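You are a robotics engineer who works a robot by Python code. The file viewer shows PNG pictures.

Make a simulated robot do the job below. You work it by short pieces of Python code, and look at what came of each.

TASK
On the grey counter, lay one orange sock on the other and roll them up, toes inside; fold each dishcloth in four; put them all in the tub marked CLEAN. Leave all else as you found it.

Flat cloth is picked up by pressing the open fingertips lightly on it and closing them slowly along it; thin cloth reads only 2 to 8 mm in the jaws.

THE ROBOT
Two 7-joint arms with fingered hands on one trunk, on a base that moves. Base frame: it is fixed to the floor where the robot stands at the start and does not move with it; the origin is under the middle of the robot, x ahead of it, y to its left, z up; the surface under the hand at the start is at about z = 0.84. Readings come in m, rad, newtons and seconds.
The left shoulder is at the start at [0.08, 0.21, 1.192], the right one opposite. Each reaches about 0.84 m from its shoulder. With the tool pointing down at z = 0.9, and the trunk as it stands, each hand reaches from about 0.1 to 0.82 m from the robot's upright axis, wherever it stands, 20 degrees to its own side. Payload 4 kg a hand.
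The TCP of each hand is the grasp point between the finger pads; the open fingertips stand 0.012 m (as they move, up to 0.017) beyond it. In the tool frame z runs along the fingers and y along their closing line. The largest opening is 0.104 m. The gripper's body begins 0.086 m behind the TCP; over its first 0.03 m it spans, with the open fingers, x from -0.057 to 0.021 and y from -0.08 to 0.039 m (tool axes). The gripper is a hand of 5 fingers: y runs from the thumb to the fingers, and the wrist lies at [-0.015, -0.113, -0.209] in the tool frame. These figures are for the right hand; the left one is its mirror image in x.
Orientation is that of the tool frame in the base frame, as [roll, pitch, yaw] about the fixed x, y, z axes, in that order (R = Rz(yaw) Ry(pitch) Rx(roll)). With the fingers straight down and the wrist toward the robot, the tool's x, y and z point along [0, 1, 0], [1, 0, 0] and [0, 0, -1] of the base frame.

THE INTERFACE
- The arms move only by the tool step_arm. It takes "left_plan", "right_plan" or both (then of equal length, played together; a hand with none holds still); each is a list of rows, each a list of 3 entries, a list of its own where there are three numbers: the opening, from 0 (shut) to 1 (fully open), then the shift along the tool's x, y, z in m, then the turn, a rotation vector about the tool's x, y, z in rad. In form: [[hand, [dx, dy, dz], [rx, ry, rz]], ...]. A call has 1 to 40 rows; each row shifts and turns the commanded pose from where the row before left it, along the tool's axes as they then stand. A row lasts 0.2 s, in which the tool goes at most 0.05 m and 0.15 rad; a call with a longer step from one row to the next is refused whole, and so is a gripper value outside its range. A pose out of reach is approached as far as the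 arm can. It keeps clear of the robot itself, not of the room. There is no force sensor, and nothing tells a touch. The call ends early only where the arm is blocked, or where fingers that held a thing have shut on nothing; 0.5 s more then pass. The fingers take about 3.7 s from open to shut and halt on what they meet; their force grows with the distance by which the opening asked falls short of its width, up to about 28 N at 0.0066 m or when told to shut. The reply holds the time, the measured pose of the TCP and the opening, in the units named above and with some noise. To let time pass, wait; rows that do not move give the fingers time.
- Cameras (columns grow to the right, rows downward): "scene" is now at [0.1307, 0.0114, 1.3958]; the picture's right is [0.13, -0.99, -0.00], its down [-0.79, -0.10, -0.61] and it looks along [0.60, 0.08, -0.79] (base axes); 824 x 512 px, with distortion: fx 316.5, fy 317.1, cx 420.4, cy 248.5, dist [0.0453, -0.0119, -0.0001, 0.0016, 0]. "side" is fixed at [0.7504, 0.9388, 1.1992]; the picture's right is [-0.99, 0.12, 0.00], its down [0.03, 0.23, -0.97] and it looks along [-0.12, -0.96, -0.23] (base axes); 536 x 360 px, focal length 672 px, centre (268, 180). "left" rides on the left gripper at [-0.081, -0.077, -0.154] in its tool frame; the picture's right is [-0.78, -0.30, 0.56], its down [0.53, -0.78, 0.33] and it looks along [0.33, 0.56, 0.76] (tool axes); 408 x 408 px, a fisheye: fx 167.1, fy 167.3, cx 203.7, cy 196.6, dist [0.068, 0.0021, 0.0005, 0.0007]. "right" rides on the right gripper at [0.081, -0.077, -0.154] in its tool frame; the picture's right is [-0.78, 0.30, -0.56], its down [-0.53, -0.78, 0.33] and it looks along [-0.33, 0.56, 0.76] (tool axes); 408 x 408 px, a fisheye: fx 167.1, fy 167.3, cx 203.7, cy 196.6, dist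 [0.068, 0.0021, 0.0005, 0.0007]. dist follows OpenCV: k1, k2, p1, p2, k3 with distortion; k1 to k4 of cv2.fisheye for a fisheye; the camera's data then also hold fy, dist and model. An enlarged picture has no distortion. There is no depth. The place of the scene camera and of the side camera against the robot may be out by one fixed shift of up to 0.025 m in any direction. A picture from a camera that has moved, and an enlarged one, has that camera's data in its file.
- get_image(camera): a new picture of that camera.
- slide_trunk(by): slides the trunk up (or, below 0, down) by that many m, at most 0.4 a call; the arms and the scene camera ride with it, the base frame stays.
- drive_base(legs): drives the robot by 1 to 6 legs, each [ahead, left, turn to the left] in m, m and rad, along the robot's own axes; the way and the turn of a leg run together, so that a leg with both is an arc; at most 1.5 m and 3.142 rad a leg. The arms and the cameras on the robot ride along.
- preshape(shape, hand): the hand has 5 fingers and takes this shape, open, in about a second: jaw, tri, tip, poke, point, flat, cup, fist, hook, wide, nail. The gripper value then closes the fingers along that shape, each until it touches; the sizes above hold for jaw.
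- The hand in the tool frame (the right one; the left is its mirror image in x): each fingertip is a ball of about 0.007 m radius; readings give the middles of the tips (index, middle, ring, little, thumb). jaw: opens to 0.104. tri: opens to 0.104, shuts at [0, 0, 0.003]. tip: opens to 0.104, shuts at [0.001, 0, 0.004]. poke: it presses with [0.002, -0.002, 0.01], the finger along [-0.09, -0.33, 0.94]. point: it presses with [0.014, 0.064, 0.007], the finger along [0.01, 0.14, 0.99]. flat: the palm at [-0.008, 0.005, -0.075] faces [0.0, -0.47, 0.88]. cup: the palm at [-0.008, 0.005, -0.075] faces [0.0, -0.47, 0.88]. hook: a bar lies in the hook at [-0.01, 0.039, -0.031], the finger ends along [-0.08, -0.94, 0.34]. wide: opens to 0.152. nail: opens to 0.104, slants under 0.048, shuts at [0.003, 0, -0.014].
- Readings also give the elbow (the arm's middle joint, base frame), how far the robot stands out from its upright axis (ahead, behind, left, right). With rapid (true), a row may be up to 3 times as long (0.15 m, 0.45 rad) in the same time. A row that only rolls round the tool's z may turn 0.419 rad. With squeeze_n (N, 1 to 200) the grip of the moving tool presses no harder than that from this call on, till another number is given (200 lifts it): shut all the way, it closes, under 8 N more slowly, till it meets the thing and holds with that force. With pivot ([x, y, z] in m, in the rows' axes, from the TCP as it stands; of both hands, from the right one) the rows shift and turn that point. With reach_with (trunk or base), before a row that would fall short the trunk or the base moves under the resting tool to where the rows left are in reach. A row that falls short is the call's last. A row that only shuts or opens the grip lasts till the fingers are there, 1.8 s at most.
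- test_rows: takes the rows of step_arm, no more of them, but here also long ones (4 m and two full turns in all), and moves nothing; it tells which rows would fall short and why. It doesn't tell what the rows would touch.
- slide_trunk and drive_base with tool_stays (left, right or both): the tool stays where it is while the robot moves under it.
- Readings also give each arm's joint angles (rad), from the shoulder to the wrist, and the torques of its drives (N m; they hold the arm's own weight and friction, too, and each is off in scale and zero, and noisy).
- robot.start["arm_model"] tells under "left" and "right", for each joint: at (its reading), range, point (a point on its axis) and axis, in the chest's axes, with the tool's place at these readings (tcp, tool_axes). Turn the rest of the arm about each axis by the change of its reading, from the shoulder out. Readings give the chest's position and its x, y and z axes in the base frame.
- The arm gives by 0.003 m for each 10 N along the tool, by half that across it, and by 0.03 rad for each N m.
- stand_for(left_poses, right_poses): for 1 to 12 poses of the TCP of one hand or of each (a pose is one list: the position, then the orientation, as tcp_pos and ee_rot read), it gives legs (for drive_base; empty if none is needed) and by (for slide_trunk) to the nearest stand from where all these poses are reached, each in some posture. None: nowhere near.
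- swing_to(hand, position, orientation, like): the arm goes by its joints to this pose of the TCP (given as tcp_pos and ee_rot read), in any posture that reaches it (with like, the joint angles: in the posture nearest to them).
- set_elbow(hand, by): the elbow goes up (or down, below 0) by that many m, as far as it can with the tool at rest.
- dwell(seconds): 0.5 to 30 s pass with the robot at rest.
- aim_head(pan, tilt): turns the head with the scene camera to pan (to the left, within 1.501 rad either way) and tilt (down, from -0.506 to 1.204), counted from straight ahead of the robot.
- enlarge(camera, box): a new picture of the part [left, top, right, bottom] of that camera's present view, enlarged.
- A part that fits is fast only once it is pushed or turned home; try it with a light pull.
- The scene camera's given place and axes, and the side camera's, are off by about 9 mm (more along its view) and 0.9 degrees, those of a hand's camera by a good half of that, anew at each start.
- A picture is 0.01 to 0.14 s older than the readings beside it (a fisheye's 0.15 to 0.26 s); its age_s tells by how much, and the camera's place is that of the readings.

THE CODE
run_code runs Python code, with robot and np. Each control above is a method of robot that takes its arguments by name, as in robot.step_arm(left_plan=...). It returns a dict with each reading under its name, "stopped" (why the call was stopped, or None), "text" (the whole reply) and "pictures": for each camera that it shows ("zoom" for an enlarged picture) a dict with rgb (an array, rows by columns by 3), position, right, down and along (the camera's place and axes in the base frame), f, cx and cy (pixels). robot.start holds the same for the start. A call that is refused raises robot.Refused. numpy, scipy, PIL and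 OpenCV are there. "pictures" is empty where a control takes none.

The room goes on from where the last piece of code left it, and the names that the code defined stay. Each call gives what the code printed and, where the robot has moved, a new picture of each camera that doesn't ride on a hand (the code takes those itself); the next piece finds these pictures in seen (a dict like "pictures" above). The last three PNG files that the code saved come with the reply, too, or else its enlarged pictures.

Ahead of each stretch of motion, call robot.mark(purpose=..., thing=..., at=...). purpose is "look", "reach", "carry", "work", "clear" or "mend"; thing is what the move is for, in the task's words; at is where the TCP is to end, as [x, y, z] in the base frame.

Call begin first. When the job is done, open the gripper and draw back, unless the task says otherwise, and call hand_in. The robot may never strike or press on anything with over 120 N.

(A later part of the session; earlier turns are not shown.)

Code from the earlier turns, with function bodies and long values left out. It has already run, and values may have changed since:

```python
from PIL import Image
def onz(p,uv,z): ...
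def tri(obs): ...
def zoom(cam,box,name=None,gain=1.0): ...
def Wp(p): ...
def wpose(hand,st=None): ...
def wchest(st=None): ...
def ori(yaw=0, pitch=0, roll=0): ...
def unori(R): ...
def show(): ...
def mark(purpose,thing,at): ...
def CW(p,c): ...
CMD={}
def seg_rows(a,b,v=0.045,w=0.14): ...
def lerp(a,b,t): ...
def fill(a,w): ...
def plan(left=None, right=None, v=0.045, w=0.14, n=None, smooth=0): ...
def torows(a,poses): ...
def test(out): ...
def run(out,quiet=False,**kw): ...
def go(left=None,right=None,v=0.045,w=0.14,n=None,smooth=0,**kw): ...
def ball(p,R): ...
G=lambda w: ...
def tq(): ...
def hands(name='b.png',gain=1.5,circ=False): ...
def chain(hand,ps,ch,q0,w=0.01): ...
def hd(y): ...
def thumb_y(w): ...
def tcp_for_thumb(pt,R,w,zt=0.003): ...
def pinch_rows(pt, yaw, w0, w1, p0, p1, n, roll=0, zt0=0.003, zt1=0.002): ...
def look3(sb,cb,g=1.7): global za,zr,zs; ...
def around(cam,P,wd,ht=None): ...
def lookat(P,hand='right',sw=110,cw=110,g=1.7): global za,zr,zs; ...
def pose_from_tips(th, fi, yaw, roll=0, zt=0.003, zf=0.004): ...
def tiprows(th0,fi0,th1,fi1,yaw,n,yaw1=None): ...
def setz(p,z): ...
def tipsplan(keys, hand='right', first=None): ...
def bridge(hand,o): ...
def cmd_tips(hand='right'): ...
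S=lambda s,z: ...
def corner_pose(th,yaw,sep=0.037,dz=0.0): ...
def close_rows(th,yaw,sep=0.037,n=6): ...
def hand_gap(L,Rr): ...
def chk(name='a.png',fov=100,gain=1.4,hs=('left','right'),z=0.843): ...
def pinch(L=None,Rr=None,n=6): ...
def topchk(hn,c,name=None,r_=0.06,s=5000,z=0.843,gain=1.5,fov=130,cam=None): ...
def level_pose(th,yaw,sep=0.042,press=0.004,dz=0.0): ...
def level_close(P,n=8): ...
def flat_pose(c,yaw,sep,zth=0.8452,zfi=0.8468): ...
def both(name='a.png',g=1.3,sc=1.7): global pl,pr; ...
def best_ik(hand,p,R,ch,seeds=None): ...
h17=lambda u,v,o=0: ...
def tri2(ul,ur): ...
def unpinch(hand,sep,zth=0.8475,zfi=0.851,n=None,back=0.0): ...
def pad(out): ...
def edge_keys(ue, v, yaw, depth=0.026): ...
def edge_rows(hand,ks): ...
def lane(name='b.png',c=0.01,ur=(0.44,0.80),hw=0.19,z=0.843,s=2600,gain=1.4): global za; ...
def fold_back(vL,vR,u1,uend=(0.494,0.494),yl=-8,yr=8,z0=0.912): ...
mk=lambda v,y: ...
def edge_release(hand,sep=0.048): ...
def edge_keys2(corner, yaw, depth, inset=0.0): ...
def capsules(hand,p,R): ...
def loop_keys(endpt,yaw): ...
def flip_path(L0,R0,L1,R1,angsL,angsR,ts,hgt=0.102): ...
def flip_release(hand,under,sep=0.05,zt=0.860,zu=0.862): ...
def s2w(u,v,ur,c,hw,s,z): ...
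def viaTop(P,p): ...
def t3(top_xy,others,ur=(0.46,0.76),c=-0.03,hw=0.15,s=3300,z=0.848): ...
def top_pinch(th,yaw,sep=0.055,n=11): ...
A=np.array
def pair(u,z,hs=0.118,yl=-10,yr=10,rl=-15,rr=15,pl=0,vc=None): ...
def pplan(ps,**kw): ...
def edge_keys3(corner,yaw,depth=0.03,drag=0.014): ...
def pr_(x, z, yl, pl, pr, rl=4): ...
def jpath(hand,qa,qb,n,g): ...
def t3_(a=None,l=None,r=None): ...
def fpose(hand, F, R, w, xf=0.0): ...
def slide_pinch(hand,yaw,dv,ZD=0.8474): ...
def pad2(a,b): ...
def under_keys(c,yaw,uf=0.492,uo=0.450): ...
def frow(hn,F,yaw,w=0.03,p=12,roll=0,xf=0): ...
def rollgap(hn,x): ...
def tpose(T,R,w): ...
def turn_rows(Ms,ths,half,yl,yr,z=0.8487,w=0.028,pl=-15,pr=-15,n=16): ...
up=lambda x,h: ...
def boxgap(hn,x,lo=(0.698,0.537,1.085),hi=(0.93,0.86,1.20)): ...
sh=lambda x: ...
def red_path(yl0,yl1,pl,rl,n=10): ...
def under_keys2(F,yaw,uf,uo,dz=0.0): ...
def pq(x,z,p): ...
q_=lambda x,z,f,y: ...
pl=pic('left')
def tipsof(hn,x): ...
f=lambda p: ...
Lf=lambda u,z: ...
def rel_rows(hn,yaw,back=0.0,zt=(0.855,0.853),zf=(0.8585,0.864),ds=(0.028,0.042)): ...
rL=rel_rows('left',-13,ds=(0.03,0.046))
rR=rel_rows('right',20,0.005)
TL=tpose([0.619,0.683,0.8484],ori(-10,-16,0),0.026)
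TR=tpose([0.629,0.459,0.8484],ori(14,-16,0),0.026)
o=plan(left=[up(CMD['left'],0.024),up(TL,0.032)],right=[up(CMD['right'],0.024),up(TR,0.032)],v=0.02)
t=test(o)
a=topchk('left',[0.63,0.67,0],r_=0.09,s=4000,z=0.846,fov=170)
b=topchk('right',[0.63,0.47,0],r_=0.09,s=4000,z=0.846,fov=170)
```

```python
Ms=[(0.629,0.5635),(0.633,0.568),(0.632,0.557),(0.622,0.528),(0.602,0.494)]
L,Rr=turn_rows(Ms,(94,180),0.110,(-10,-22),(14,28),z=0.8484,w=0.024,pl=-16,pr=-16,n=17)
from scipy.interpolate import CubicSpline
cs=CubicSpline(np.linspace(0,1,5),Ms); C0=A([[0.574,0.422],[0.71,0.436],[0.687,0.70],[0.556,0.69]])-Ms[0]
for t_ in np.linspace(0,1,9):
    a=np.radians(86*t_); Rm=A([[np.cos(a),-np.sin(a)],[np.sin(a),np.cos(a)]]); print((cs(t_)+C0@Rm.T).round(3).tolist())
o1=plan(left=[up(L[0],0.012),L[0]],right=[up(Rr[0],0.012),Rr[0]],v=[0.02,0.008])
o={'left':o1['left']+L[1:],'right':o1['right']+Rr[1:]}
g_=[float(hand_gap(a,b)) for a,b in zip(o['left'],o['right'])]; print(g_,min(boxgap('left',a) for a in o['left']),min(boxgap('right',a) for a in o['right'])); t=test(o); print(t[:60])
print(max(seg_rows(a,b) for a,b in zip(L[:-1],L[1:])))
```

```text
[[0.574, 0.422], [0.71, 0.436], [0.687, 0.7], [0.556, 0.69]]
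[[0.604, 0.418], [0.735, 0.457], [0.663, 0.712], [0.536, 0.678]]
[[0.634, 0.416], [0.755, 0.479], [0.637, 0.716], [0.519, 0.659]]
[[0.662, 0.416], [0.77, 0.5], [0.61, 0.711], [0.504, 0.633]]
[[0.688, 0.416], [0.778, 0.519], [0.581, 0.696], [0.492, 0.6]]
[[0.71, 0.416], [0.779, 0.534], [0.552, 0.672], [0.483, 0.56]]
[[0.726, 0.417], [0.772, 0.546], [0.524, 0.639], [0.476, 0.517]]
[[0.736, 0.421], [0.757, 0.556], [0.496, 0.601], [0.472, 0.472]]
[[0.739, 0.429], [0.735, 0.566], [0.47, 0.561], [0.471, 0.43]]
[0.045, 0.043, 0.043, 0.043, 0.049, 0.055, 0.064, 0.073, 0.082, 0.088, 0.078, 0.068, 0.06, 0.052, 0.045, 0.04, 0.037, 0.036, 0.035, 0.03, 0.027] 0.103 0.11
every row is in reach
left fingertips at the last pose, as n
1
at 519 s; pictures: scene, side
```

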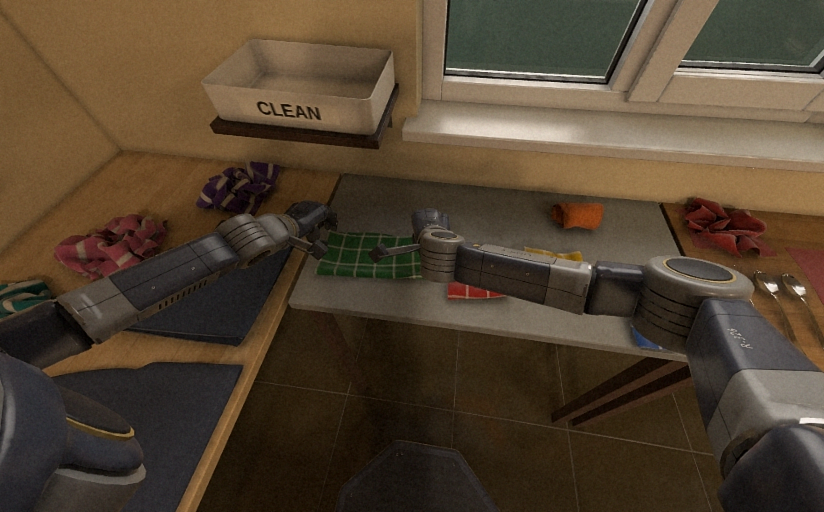

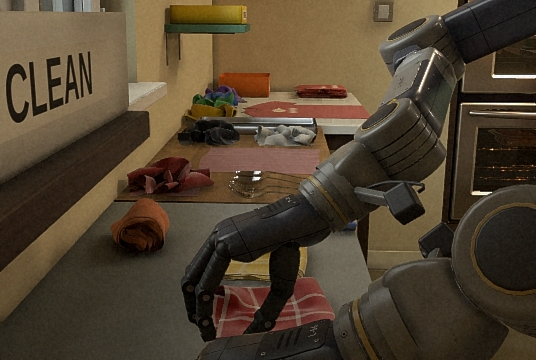

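```python
mark('work','green dishcloth',L[-1][0]); run(o); show()
a=topchk('left',[0.52,0.495,0],r_=0.09,s=4000,z=0.846,fov=170); b=topchk('right',[0.70,0.495,0],r_=0.09,s=4000,z=0.846,fov=170)
Image.fromarray(np.hstack([a,b])).save('a.png')
lane('b.png',c=0.50,ur=(0.44,0.82),hw=0.22,s=2200)
```

```text
left at [0.5087 0.484  0.8588] [-22.2 -16.1   0.1] err mm [-0.2 -3.2  2.1] rot 0.004 w 0.0237 q [ 1.52  0.58 -2.24  1.91 -0.07 -0.7   0.65]
right at [0.7287 0.5006 0.8587] [ 27.7 -16.2   0.3] err mm [ 0.6 -1.9  2. ] rot 0.007 w 0.0253 q [-0.05  1.14 -1.74  0.78  0.45 -0.43  1.14]
left [0.5087 0.484  0.8588] [-22.2 -16.1   0.1] w 0.0237 q [ 1.52  0.58 -2.24  1.91 -0.07 -0.7   0.65] elb [0.15 0.78 1.02]
right [0.7287 0.5006 0.8587] [ 27.7 -16.2   0.3] w 0.0253 q [-0.05  1.14 -1.74  0.78  0.45 -0.43  1.14] elb [0.43 0.18 1.15]
base [0.078 0.393] -0.006 chest z 1.2681 t 524.0 stopped None
at 524 s; pictures: scene, side, a.png, b.png
```

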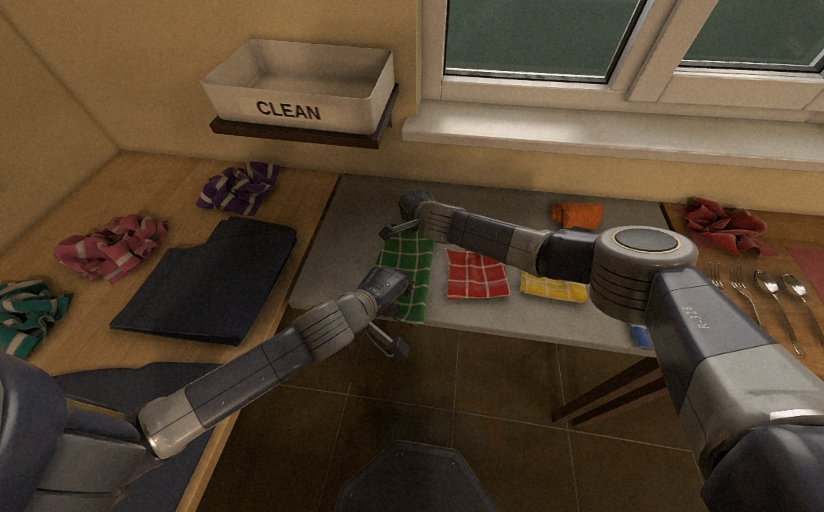

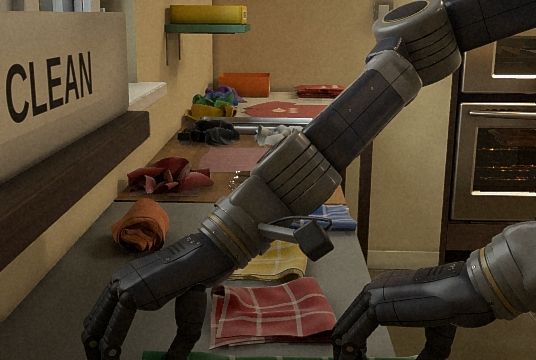

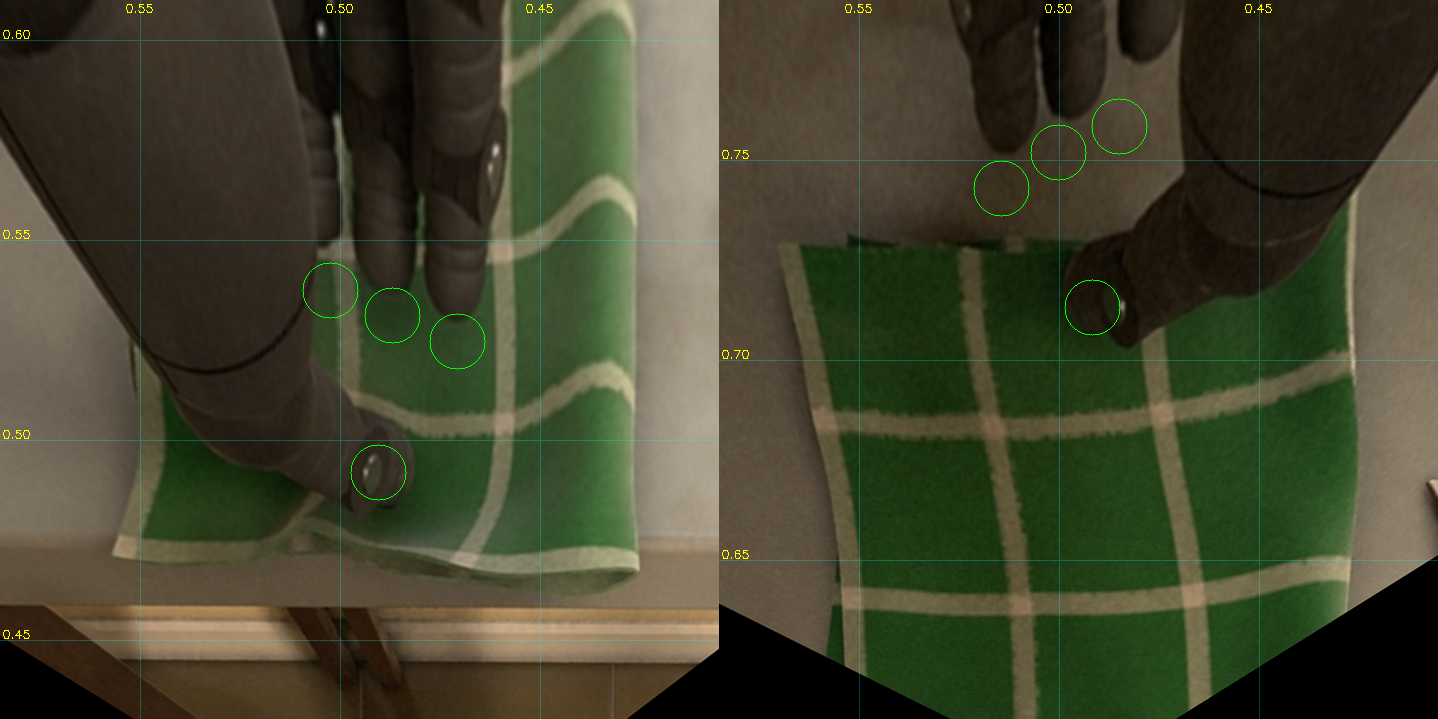

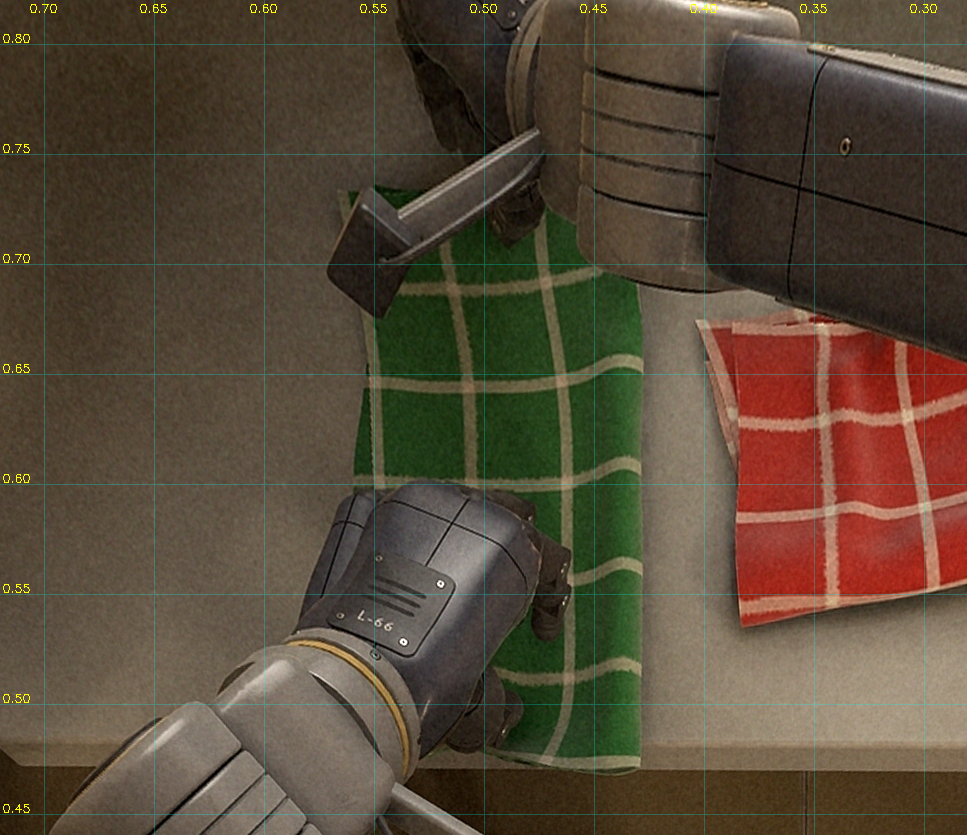

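```python
PL,rowsL=edge_rows('left',under_keys2([0.4875,0.492],-18,0.496,0.452,0.0008))
RP=(A([0.575,-0.03,0.95]),ori(-15,-3,0),G(0.06))
wl=[up(CMD['left'],0.02),up(PL,0.04)]
oR=plan(right=[up(CMD['right'],0.025),(A([0.70,0.40,0.93]),ori(24,-12,3),G(0.03)),(A([0.62,0.15,0.95]),ori(5,-6,0),G(0.045)),RP],v=[0.02,0.045,0.048,0.048],smooth=1)['right']
oL=plan(left=[CMD['left']]+wl+[PL],v=[0.02,0.01,0.015,0.012],n=[2,0,0,0])['left']
o=pad2(oL,oR); t=test(o); print(t[:60],len(oL),len(oR),[float(hand_gap(a,b)) for a,b in zip(o['left'],o['right'])])
if t.startswith('every'):
    mark('reach','green dishcloth',PL[0]); run(o); show()
    topchk('left',[0.49,0.49,0],'a.png',r_=0.08,s=5000,z=0.843,fov=170)
    lane('b.png',c=0.40,ur=(0.44,0.82),hw=0.26,s=2000)
```

```text
every row is in reach
left fingertips at the last pose, as n 11 15 [0.033, 0.041, 0.052, 0.064, 0.095, 0.121, 0.149, 0.177, 0.208, 0.241, 0.275, 0.304, 0.332, 0.362, 0.395]
left at [0.4726 0.4927 0.8448] [-18.1 -20.5   0.1] err mm [-0.7 -4.   0.8] rot 0.005 w 0.0342 q [ 1.64  0.68 -2.54  1.94 -0.54 -0.67  1.15]
right at [ 0.574  -0.0318  0.9479] [-15.2  -3.    0.2] err mm [-1.  -1.8 -2.1] rot 0.004 w 0.059 q [ 1.39  1.56 -2.    1.68  0.88 -0.63  0.98]
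left [0.4726 0.4927 0.8448] [-18.1 -20.5   0.1] w 0.0342 q [ 1.64  0.68 -2.54  1.94 -0.54 -0.67  1.15] elb [0.13 0.81 1.05]
right [ 0.574  -0.0318  0.9479] [-15.2  -3.    0.2] w 0.059 q [ 1.39  1.56 -2.    1.68  0.88 -0.63  0.98] elb [ 0.19 -0.11  1.27]
base [0.078 0.393] -0.006 chest z 1.2684 t 528.2 stopped None
at 528 s; pictures: scene, side, a.png, b.png
```

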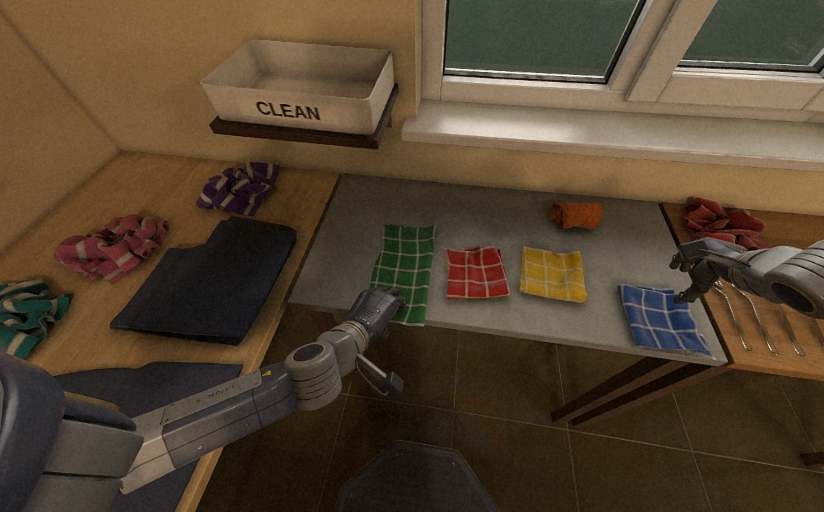

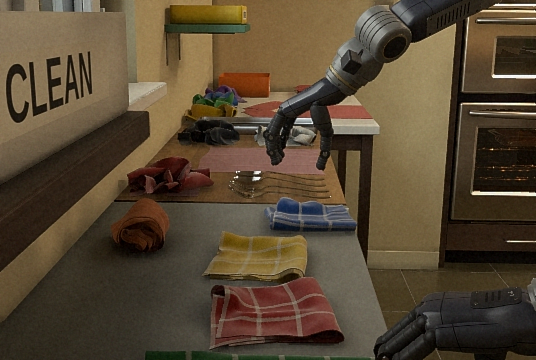

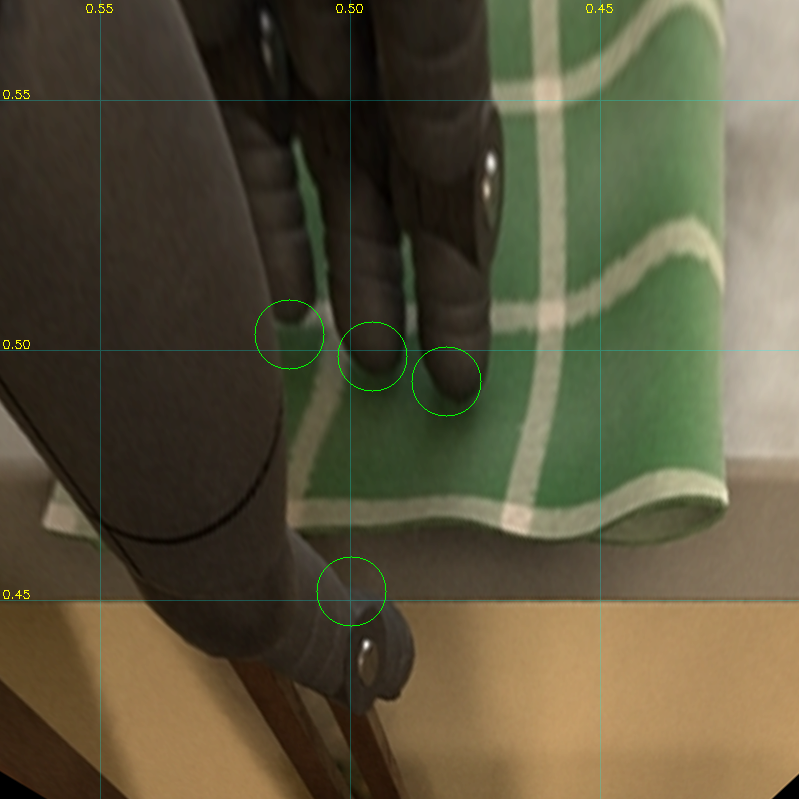

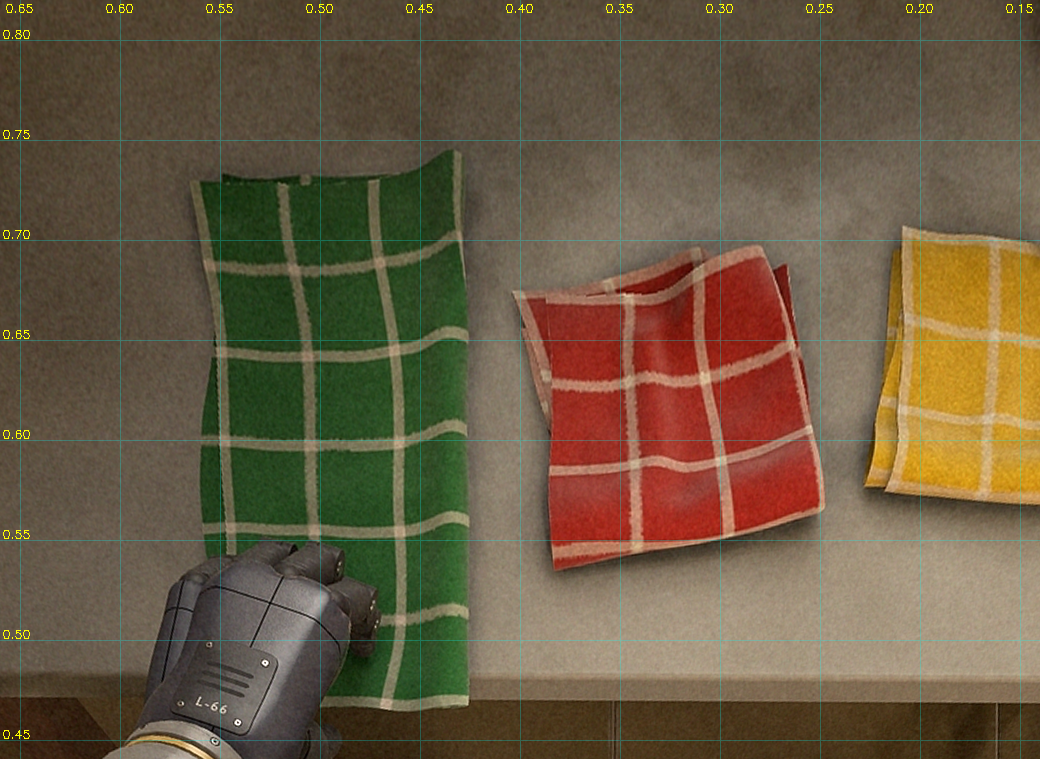

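```python
o={'left':rowsL+[(rowsL[-1][0],rowsL[-1][1],0)]}; t=test(o); print(t[:50])
mark('reach','green dishcloth',rowsL[-1][0]); run(o)
vv=0.494
ws=[(A([0.472,vv,0.875]),ori(-14,-15,0),0),(A([0.432,vv,0.922]),ori(-8,-7,0),0),(A([0.428,vv,0.952]),ori(-4,-1,0),0),(A([0.452,vv,0.956]),ori(-3,3,0),0)]
o=plan(left=ws,v=0.018,smooth=1); t=test(o); print(t[:200])
if t.startswith('every'):
    mark('work','green dishcloth',ws[-1][0]); run(o); show()
    a=zoom('left',around('left',wpose('left')[0],150)); Image.fromarray(f(a)).save('c.png')
    topchk('left',[0.56,0.49,0],'a.png',r_=0.10,s=4000,z=0.845,fov=170)
    lane('b.png',c=0.45,ur=(0.42,0.72),hw=0.16,s=3000)
```

```text
every row is in reach
left fingertips at the last 
left at [0.4785 0.4917 0.8498] [-18.2 -23.5   0.1] err mm [-0.5 -3.1 -0. ] rot 0.004 w 0.0082 q [ 1.29  0.87 -2.51  1.92 -0.7  -0.83  1.6 ]
every row is in reach
left fingertips at the last pose, as now bent (base frame): [[0.528, 0.412, 0.951], [0.528, 0.43, 0.952], [0.529, 0.447, 0.955], [0.534, 0.46, 0.967], [0.515, 0.419, 0.956]]
left at [0.4508 0.491  0.9551] [-3.1  2.9  0.5] err mm [-1.2 -3.  -0.9] rot 0.009 w 0.0075 q [ 0.88  0.77 -1.74  2.22  0.26 -1.67  1.08]
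left [0.4508 0.491  0.9551] [-3.1  2.9  0.5] w 0.0075 q [ 0.88  0.77 -1.74  2.22  0.26 -1.67  1.08] elb [0.28 0.78 1.06]
right [ 0.574  -0.0318  0.9479] [-15.2  -2.9   0.2] w 0.059 q [ 1.4   1.56 -2.    1.68  0.88 -0.63  0.99] elb [ 0.19 -0.11  1.27]
base [0.078 0.393] -0.006 chest z 1.2687 t 533.6 stopped None
at 534 s; pictures: scene, side, c.png, a.png, b.png
```

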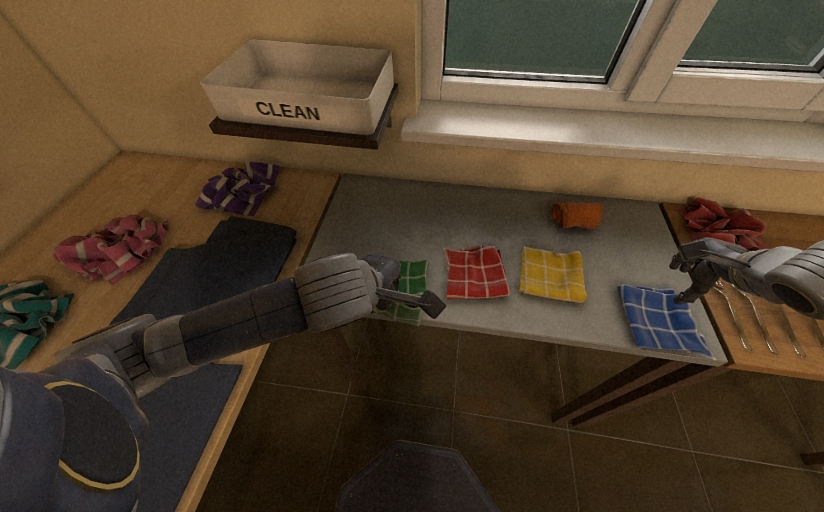

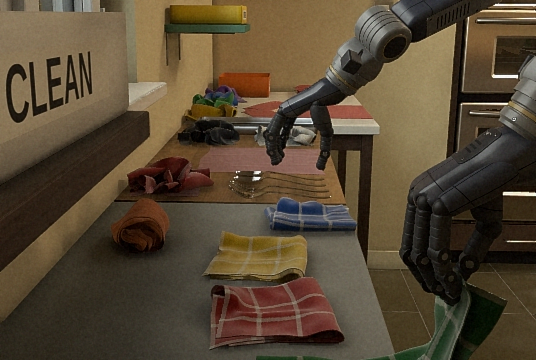

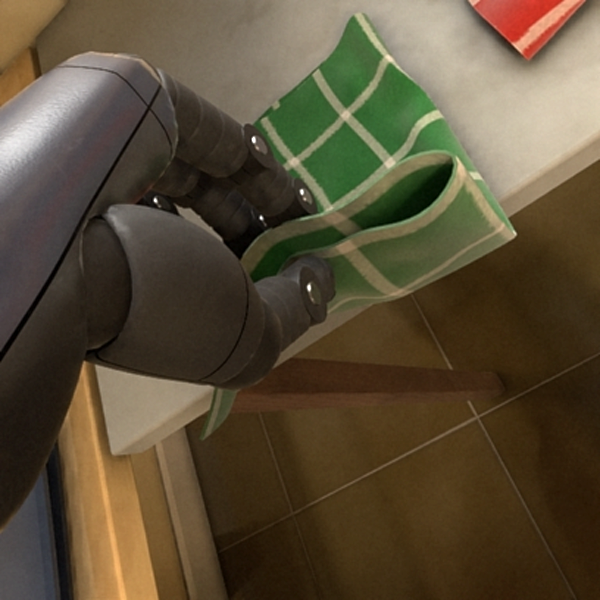

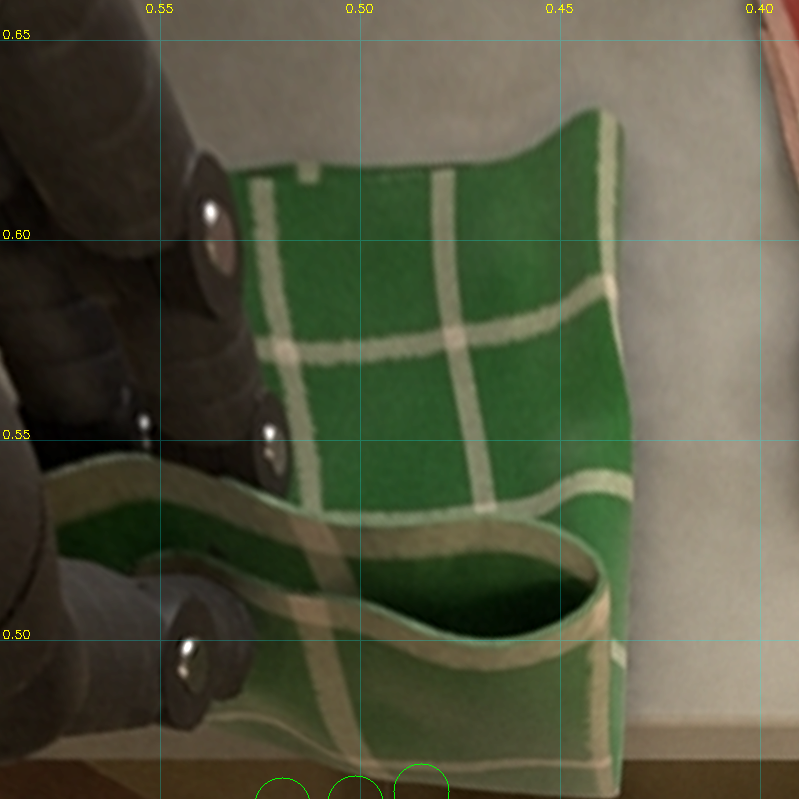

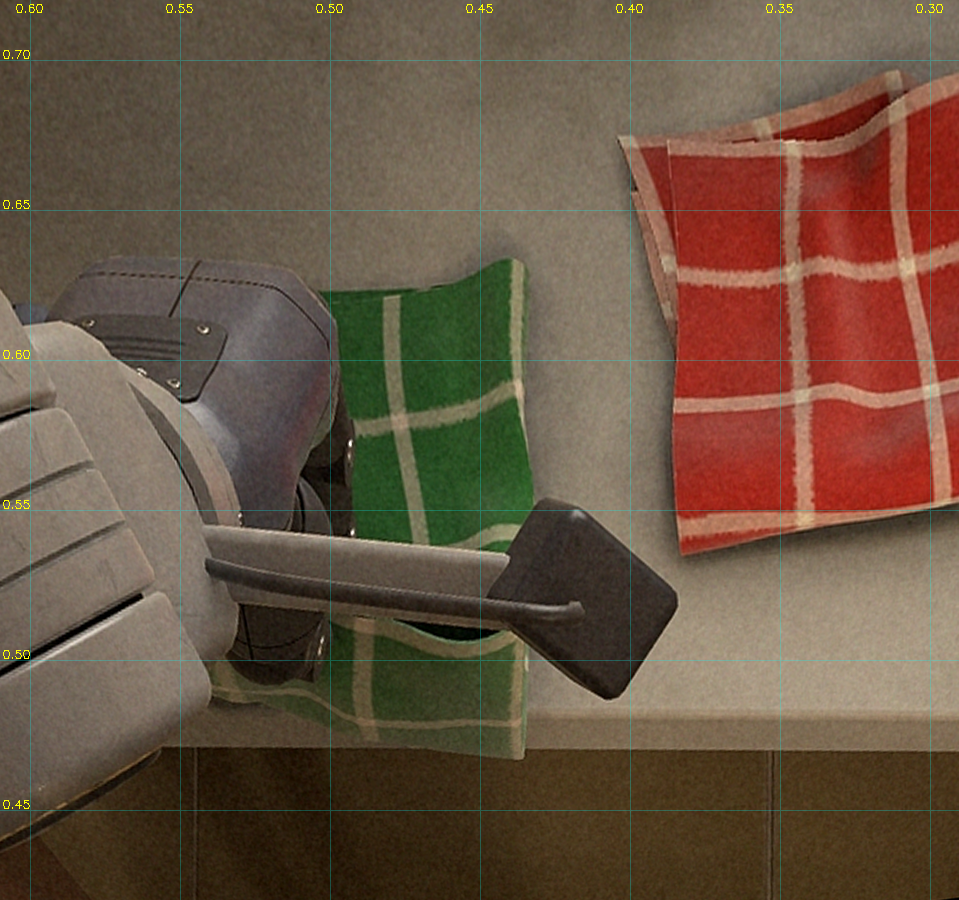

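```python
E=A([0.598,0.503])
ws=[(A([E[0]-xb,E[1]-0.06*xb,z]),ori(-3+k*1.0,pt,0),0) for k,(xb,z,pt) in enumerate([(0.112,0.957,8),(0.075,0.936,13),(0.04,0.907,18),(0.016,0.884,22),(0,0.867,24)])]
o=plan(left=ws,v=0.016,smooth=1); t=test(o); print(t[:50],min(boxgap('left',a) for a in o['left']))
if t.startswith('every'):
    mark('work','green dishcloth',ws[-1][0]); run(o); show()
    topchk('left',[0.55,0.495,0],'a.png',r_=0.10,s=4000,z=0.85,fov=200)
    lane('b.png',c=0.45,ur=(0.42,0.72),hw=0.16,s=3000,z=0.848)
```

```text
every row is in reach
left fingertips at the last  0.061
left at [0.5974 0.5002 0.8664] [ 0.9 23.9  0.1] err mm [-0.6 -2.8 -0.6] rot 0.003 w 0.0075 q [ 0.46  0.92 -1.29  1.29  0.71 -1.44  0.74]
left [0.5974 0.5002 0.8664] [ 0.9 23.9  0.1] w 0.0075 q [ 0.46  0.92 -1.29  1.29  0.71 -1.44  0.74] elb [0.36 0.72 1.08]
right [ 0.574  -0.0319  0.9478] [-15.2  -2.9   0.2] w 0.059 q [ 1.4   1.56 -2.    1.69  0.88 -0.63  0.99] elb [ 0.19 -0.11  1.27]
base [0.078 0.393] -0.006 chest z 1.2681 t 537.2 stopped None
at 537 s; pictures: scene, side, a.png, b.png
```

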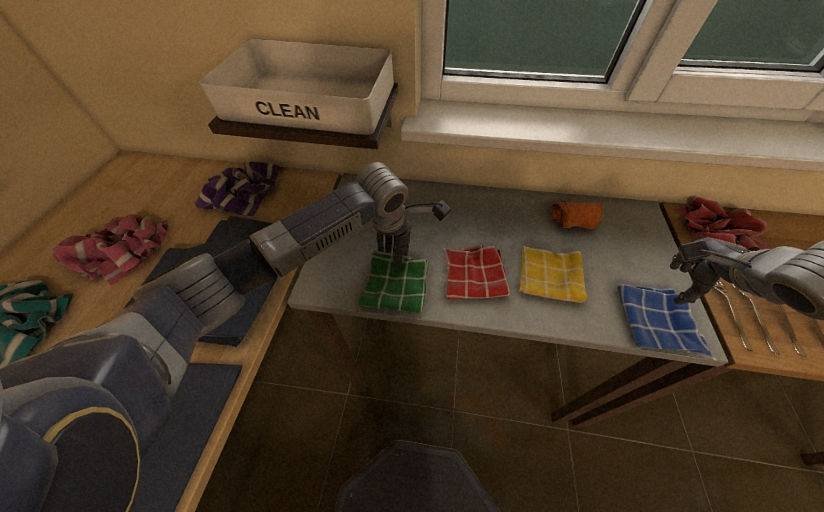

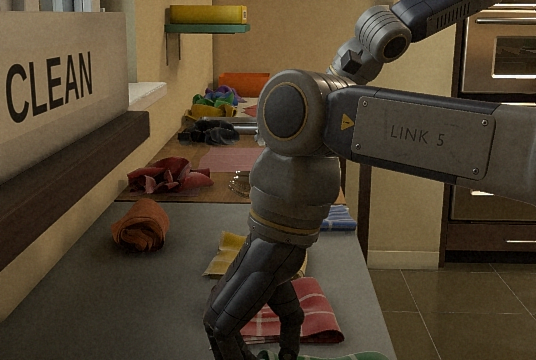

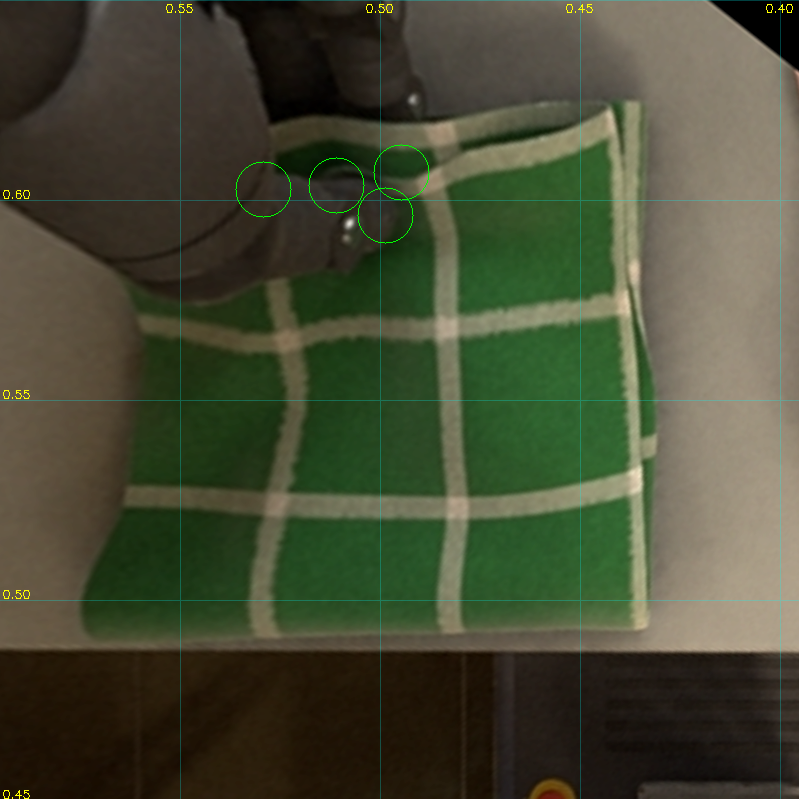

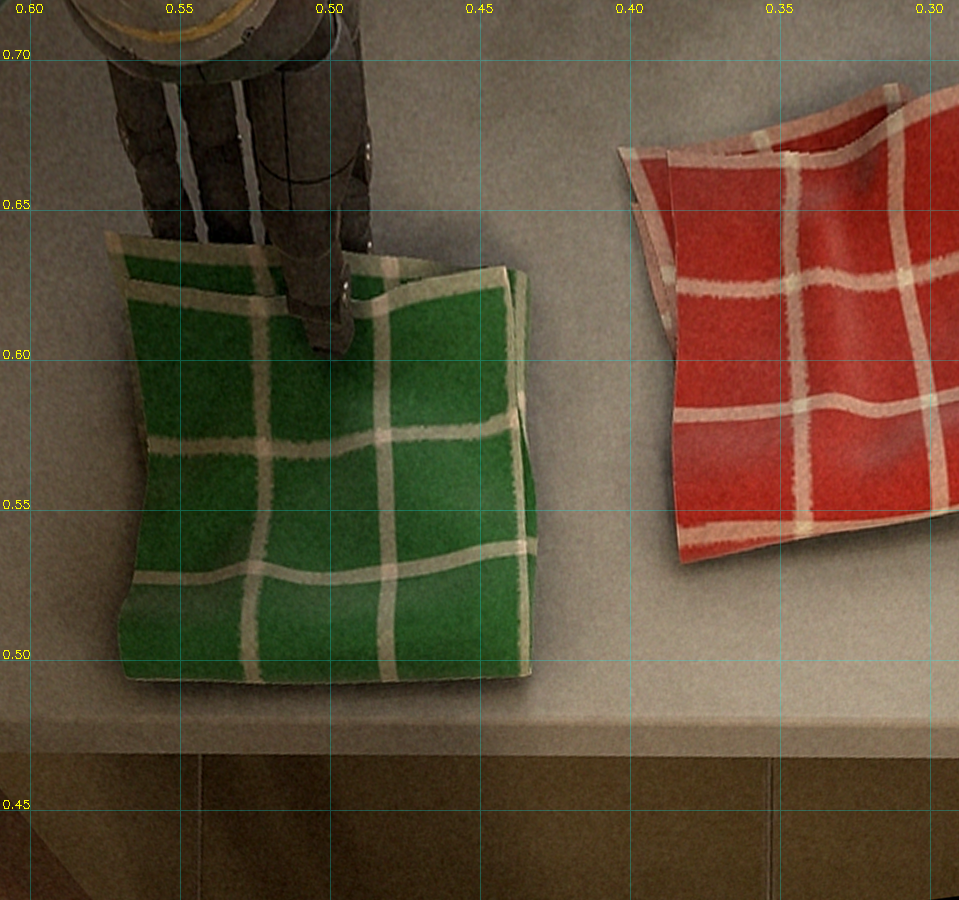

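```python
rL=rel_rows('left',0,0.002,zt=(0.862,0.859),zf=(0.863,0.869),ds=(0.031,0.047))
o=plan(left=rL); print(test(o)[:50],len(o['left']))
mark('clear','green dishcloth',rL[-1][0]); run(o,quiet=True)
H=(A([0.505,0.503,0.905]),ori(-8,-16,0),G(0.045))
o=plan(left=[up(CMD['left'],0.028),H],v=[0.016,0.035],smooth=1); print(test(o)[:50])
mark('reach','green dishcloth',H[0]); run(o); show()
topchk('left',[0.55,0.495,0],'a.png',r_=0.10,s=4000,z=0.85,fov=200)
lane('b.png',c=0.45,ur=(0.42,0.72),hw=0.16,s=3000,z=0.848)
```

```text
every row is in reach
left fingertips at the last  10
every row is in reach
left fingertips at the last 
left at [0.5037 0.5008 0.9048] [ -8.1 -16.4   0.2] err mm [-1.3 -2.2 -0.2] rot 0.008 w 0.045 q [ 1.3   0.7  -2.2   2.07 -0.25 -1.08  1.11]
left [0.5037 0.5008 0.9048] [ -8.1 -16.4   0.2] w 0.045 q [ 1.3   0.7  -2.2   2.07 -0.25 -1.08  1.11] elb [0.2  0.8  1.05]
right [ 0.5736 -0.0317  0.9483] [-15.2  -3.    0.2] w 0.059 q [ 1.4   1.56 -2.    1.68  0.88 -0.63  0.98] elb [ 0.19 -0.11  1.27]
base [0.078 0.393] -0.006 chest z 1.268 t 541.5 stopped None
at 541 s; pictures: scene, side, a.png, b.png
```

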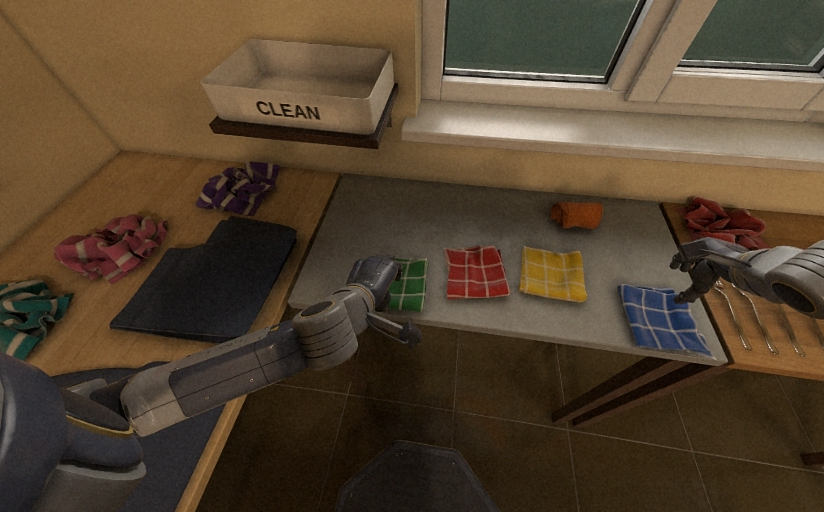

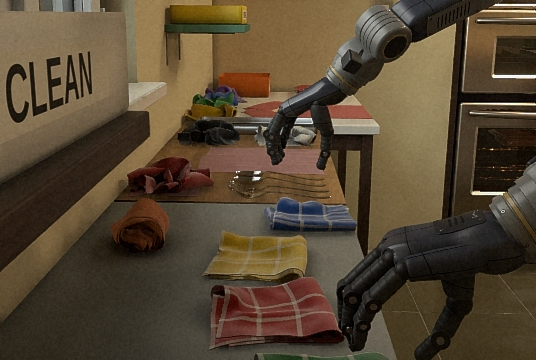

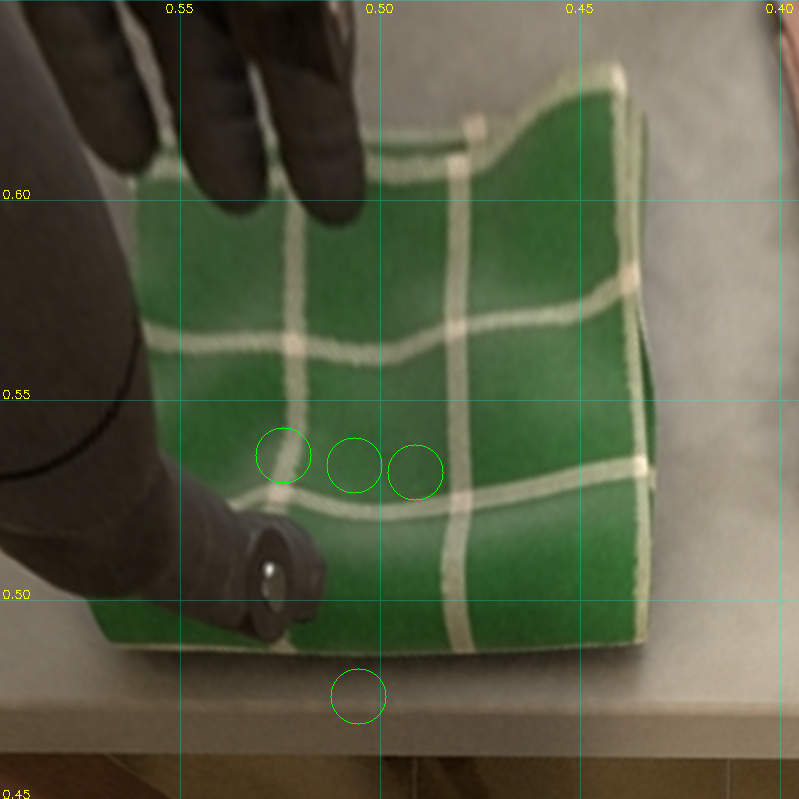

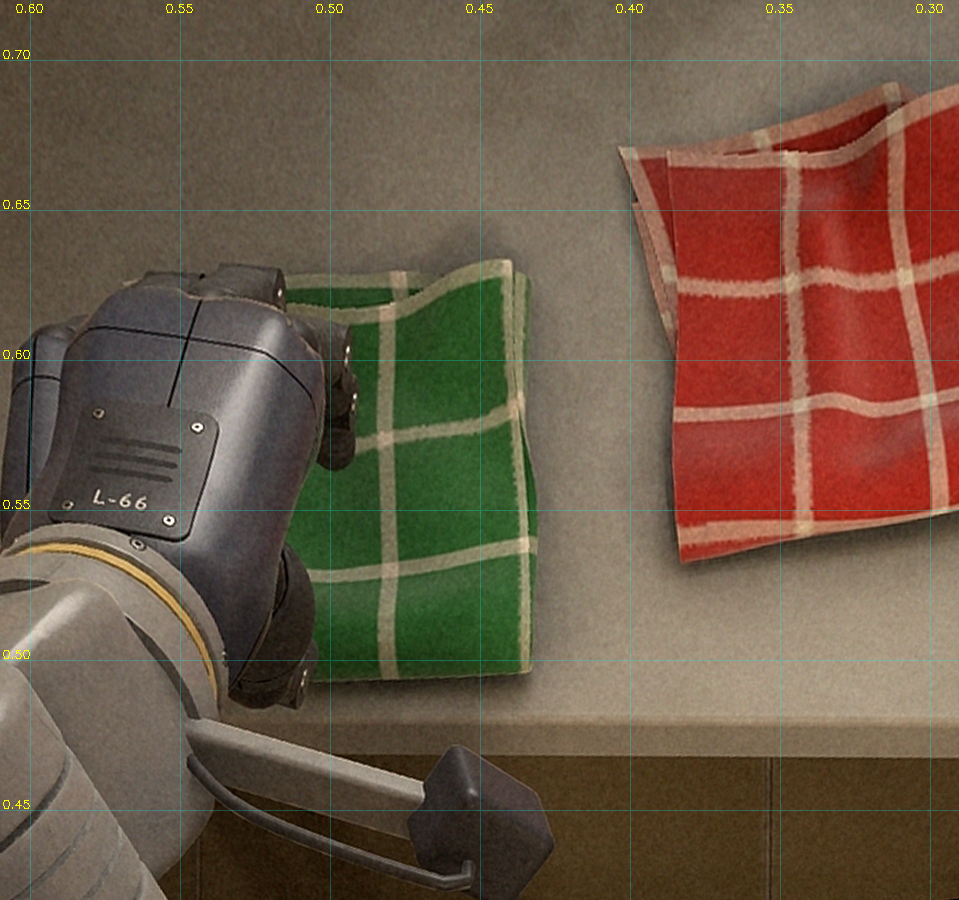

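```python
za=zoom('scene',[185,20,415,160],'a.png',1.5)
both('b.png',1.3,2.0)
```

```text
at 541 s; pictures: a.png, b.png
```

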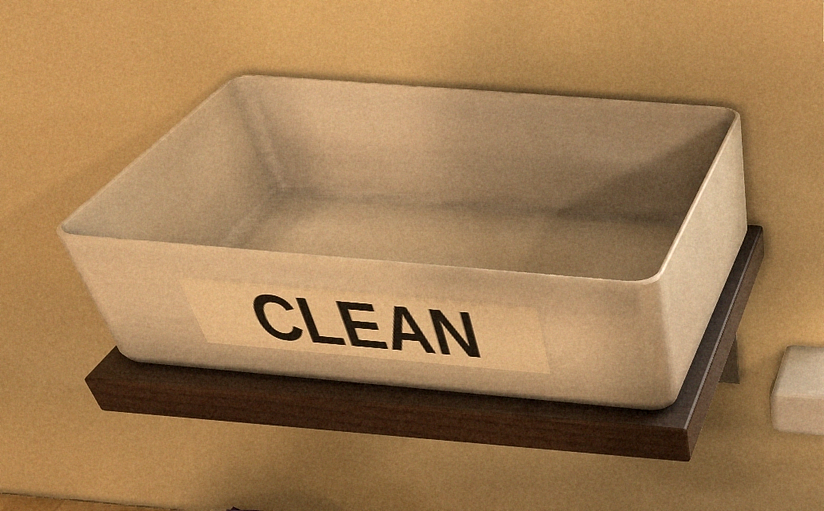

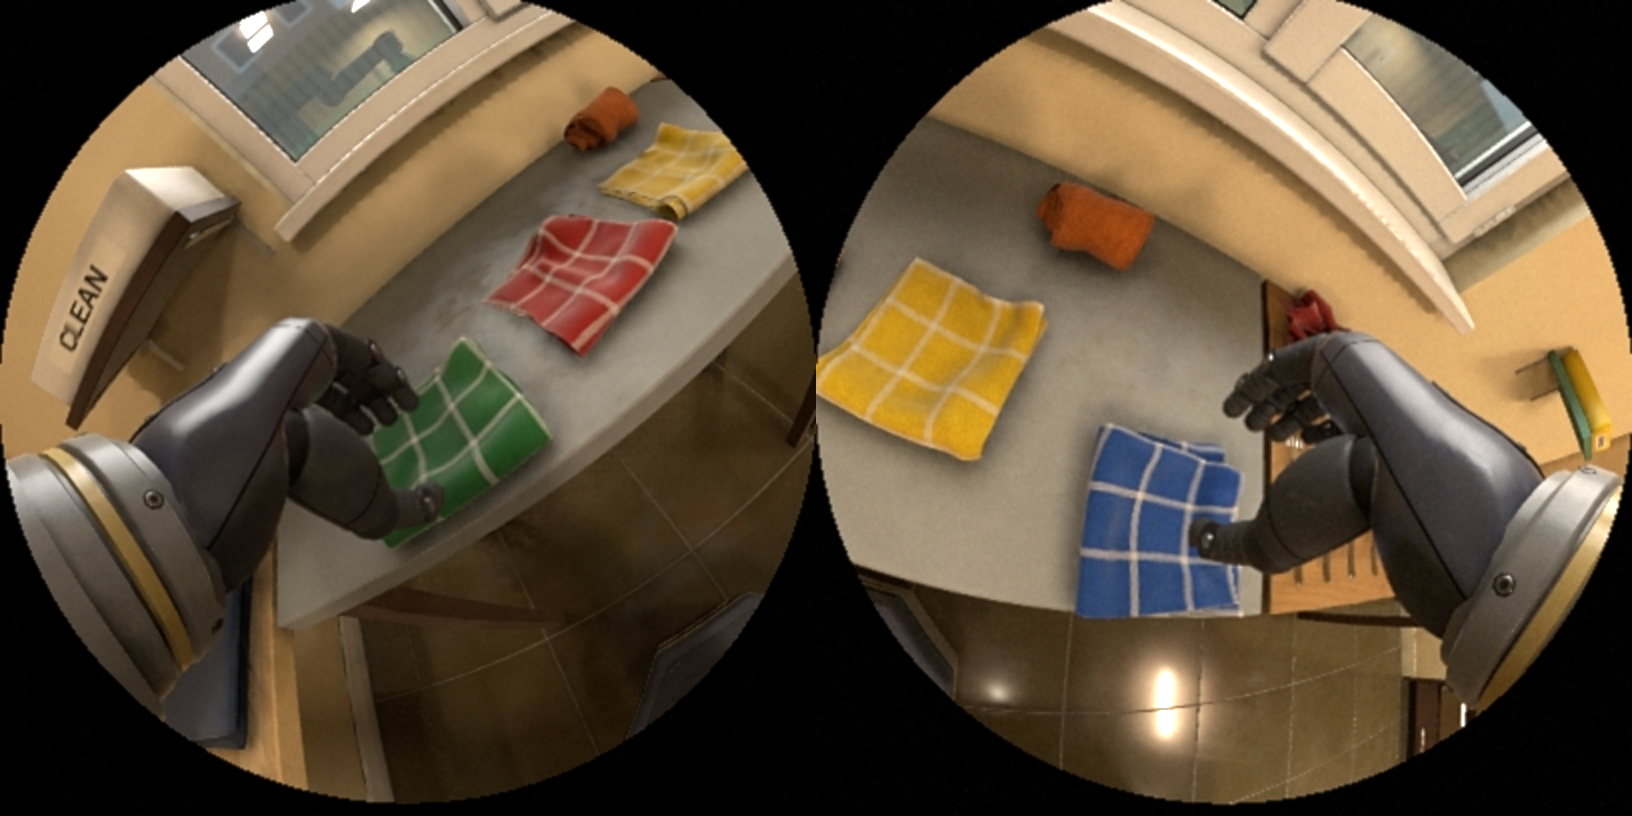

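```python
cs_=CW(za,'scene'); cl_=CW(pl,'left')
for nm,a,b in [('rim FL',(58,230),(31,380)),('rim FR',(659,280),(125,169)),('rim BR',(740,111),(190,167)),('shelf FR top',(686,433),(178,209)),('shelf FR bot',(690,460),(191,223)),('shelf FL top',(86,378),(66,424)),('shelf BR top',(763,227),(229,196))]:
    X,e=tri([(cs_,a),(cl_,A(b)/2-0.25)]); print(nm,X.round(3),e)
for z in (1.19,1.195,1.20):
    print(z,onz(cs_,[(58,230),(659,280),(740,111),(238,73)],z).round(3).tolist())
print(onz(cs_,[(278,190),(560,214),(232,247),(125,358),(675,407)],1.113).round(3))
print(cs_['position'], wchest())
```

```text
rim FL [0.721 0.859 1.18 ] [0.0015, 0.0015]
rim FR [0.718 0.555 1.18 ] [0.0004, 0.0004]
rim BR [0.901 0.552 1.181] [0.001, 0.001]
shelf FR top [0.702 0.546 1.109] [0.0004, 0.0004]
shelf FR bot [0.703 0.547 1.091] [0.0008, 0.0008]
shelf FL top [0.705 0.875 1.108] [0.0017, 0.0017]
shelf BR top [0.913 0.546 1.112] [0.003, 0.003]
1.19 [[0.703, 0.841, 1.19], [0.699, 0.55, 1.19], [0.88, 0.546, 1.19], [0.887, 0.837, 1.19]]
1.195 [[0.694, 0.833, 1.195], [0.69, 0.547, 1.195], [0.867, 0.544, 1.195], [0.875, 0.829, 1.195]]
1.2 [[0.685, 0.825, 1.2], [0.681, 0.544, 1.2], [0.855, 0.541, 1.2], [0.862, 0.821, 1.2]]
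[[0.913 0.856 1.113]
 [0.908 0.67  1.113]
 [0.841 0.853 1.113]
 [0.72  0.857 1.113]
 [0.717 0.555 1.113]]
[0.2026 0.402  1.4617] (array([0.0804, 0.3937, 1.268 ]), array([[ 1.    ,  0.0022,  0.0014],
       [-0.0022,  1.    , -0.0006],
       [-0.0014,  0.0006,  1.    ]]))
at 541 s; pictures: none, as the robot has not moved
```

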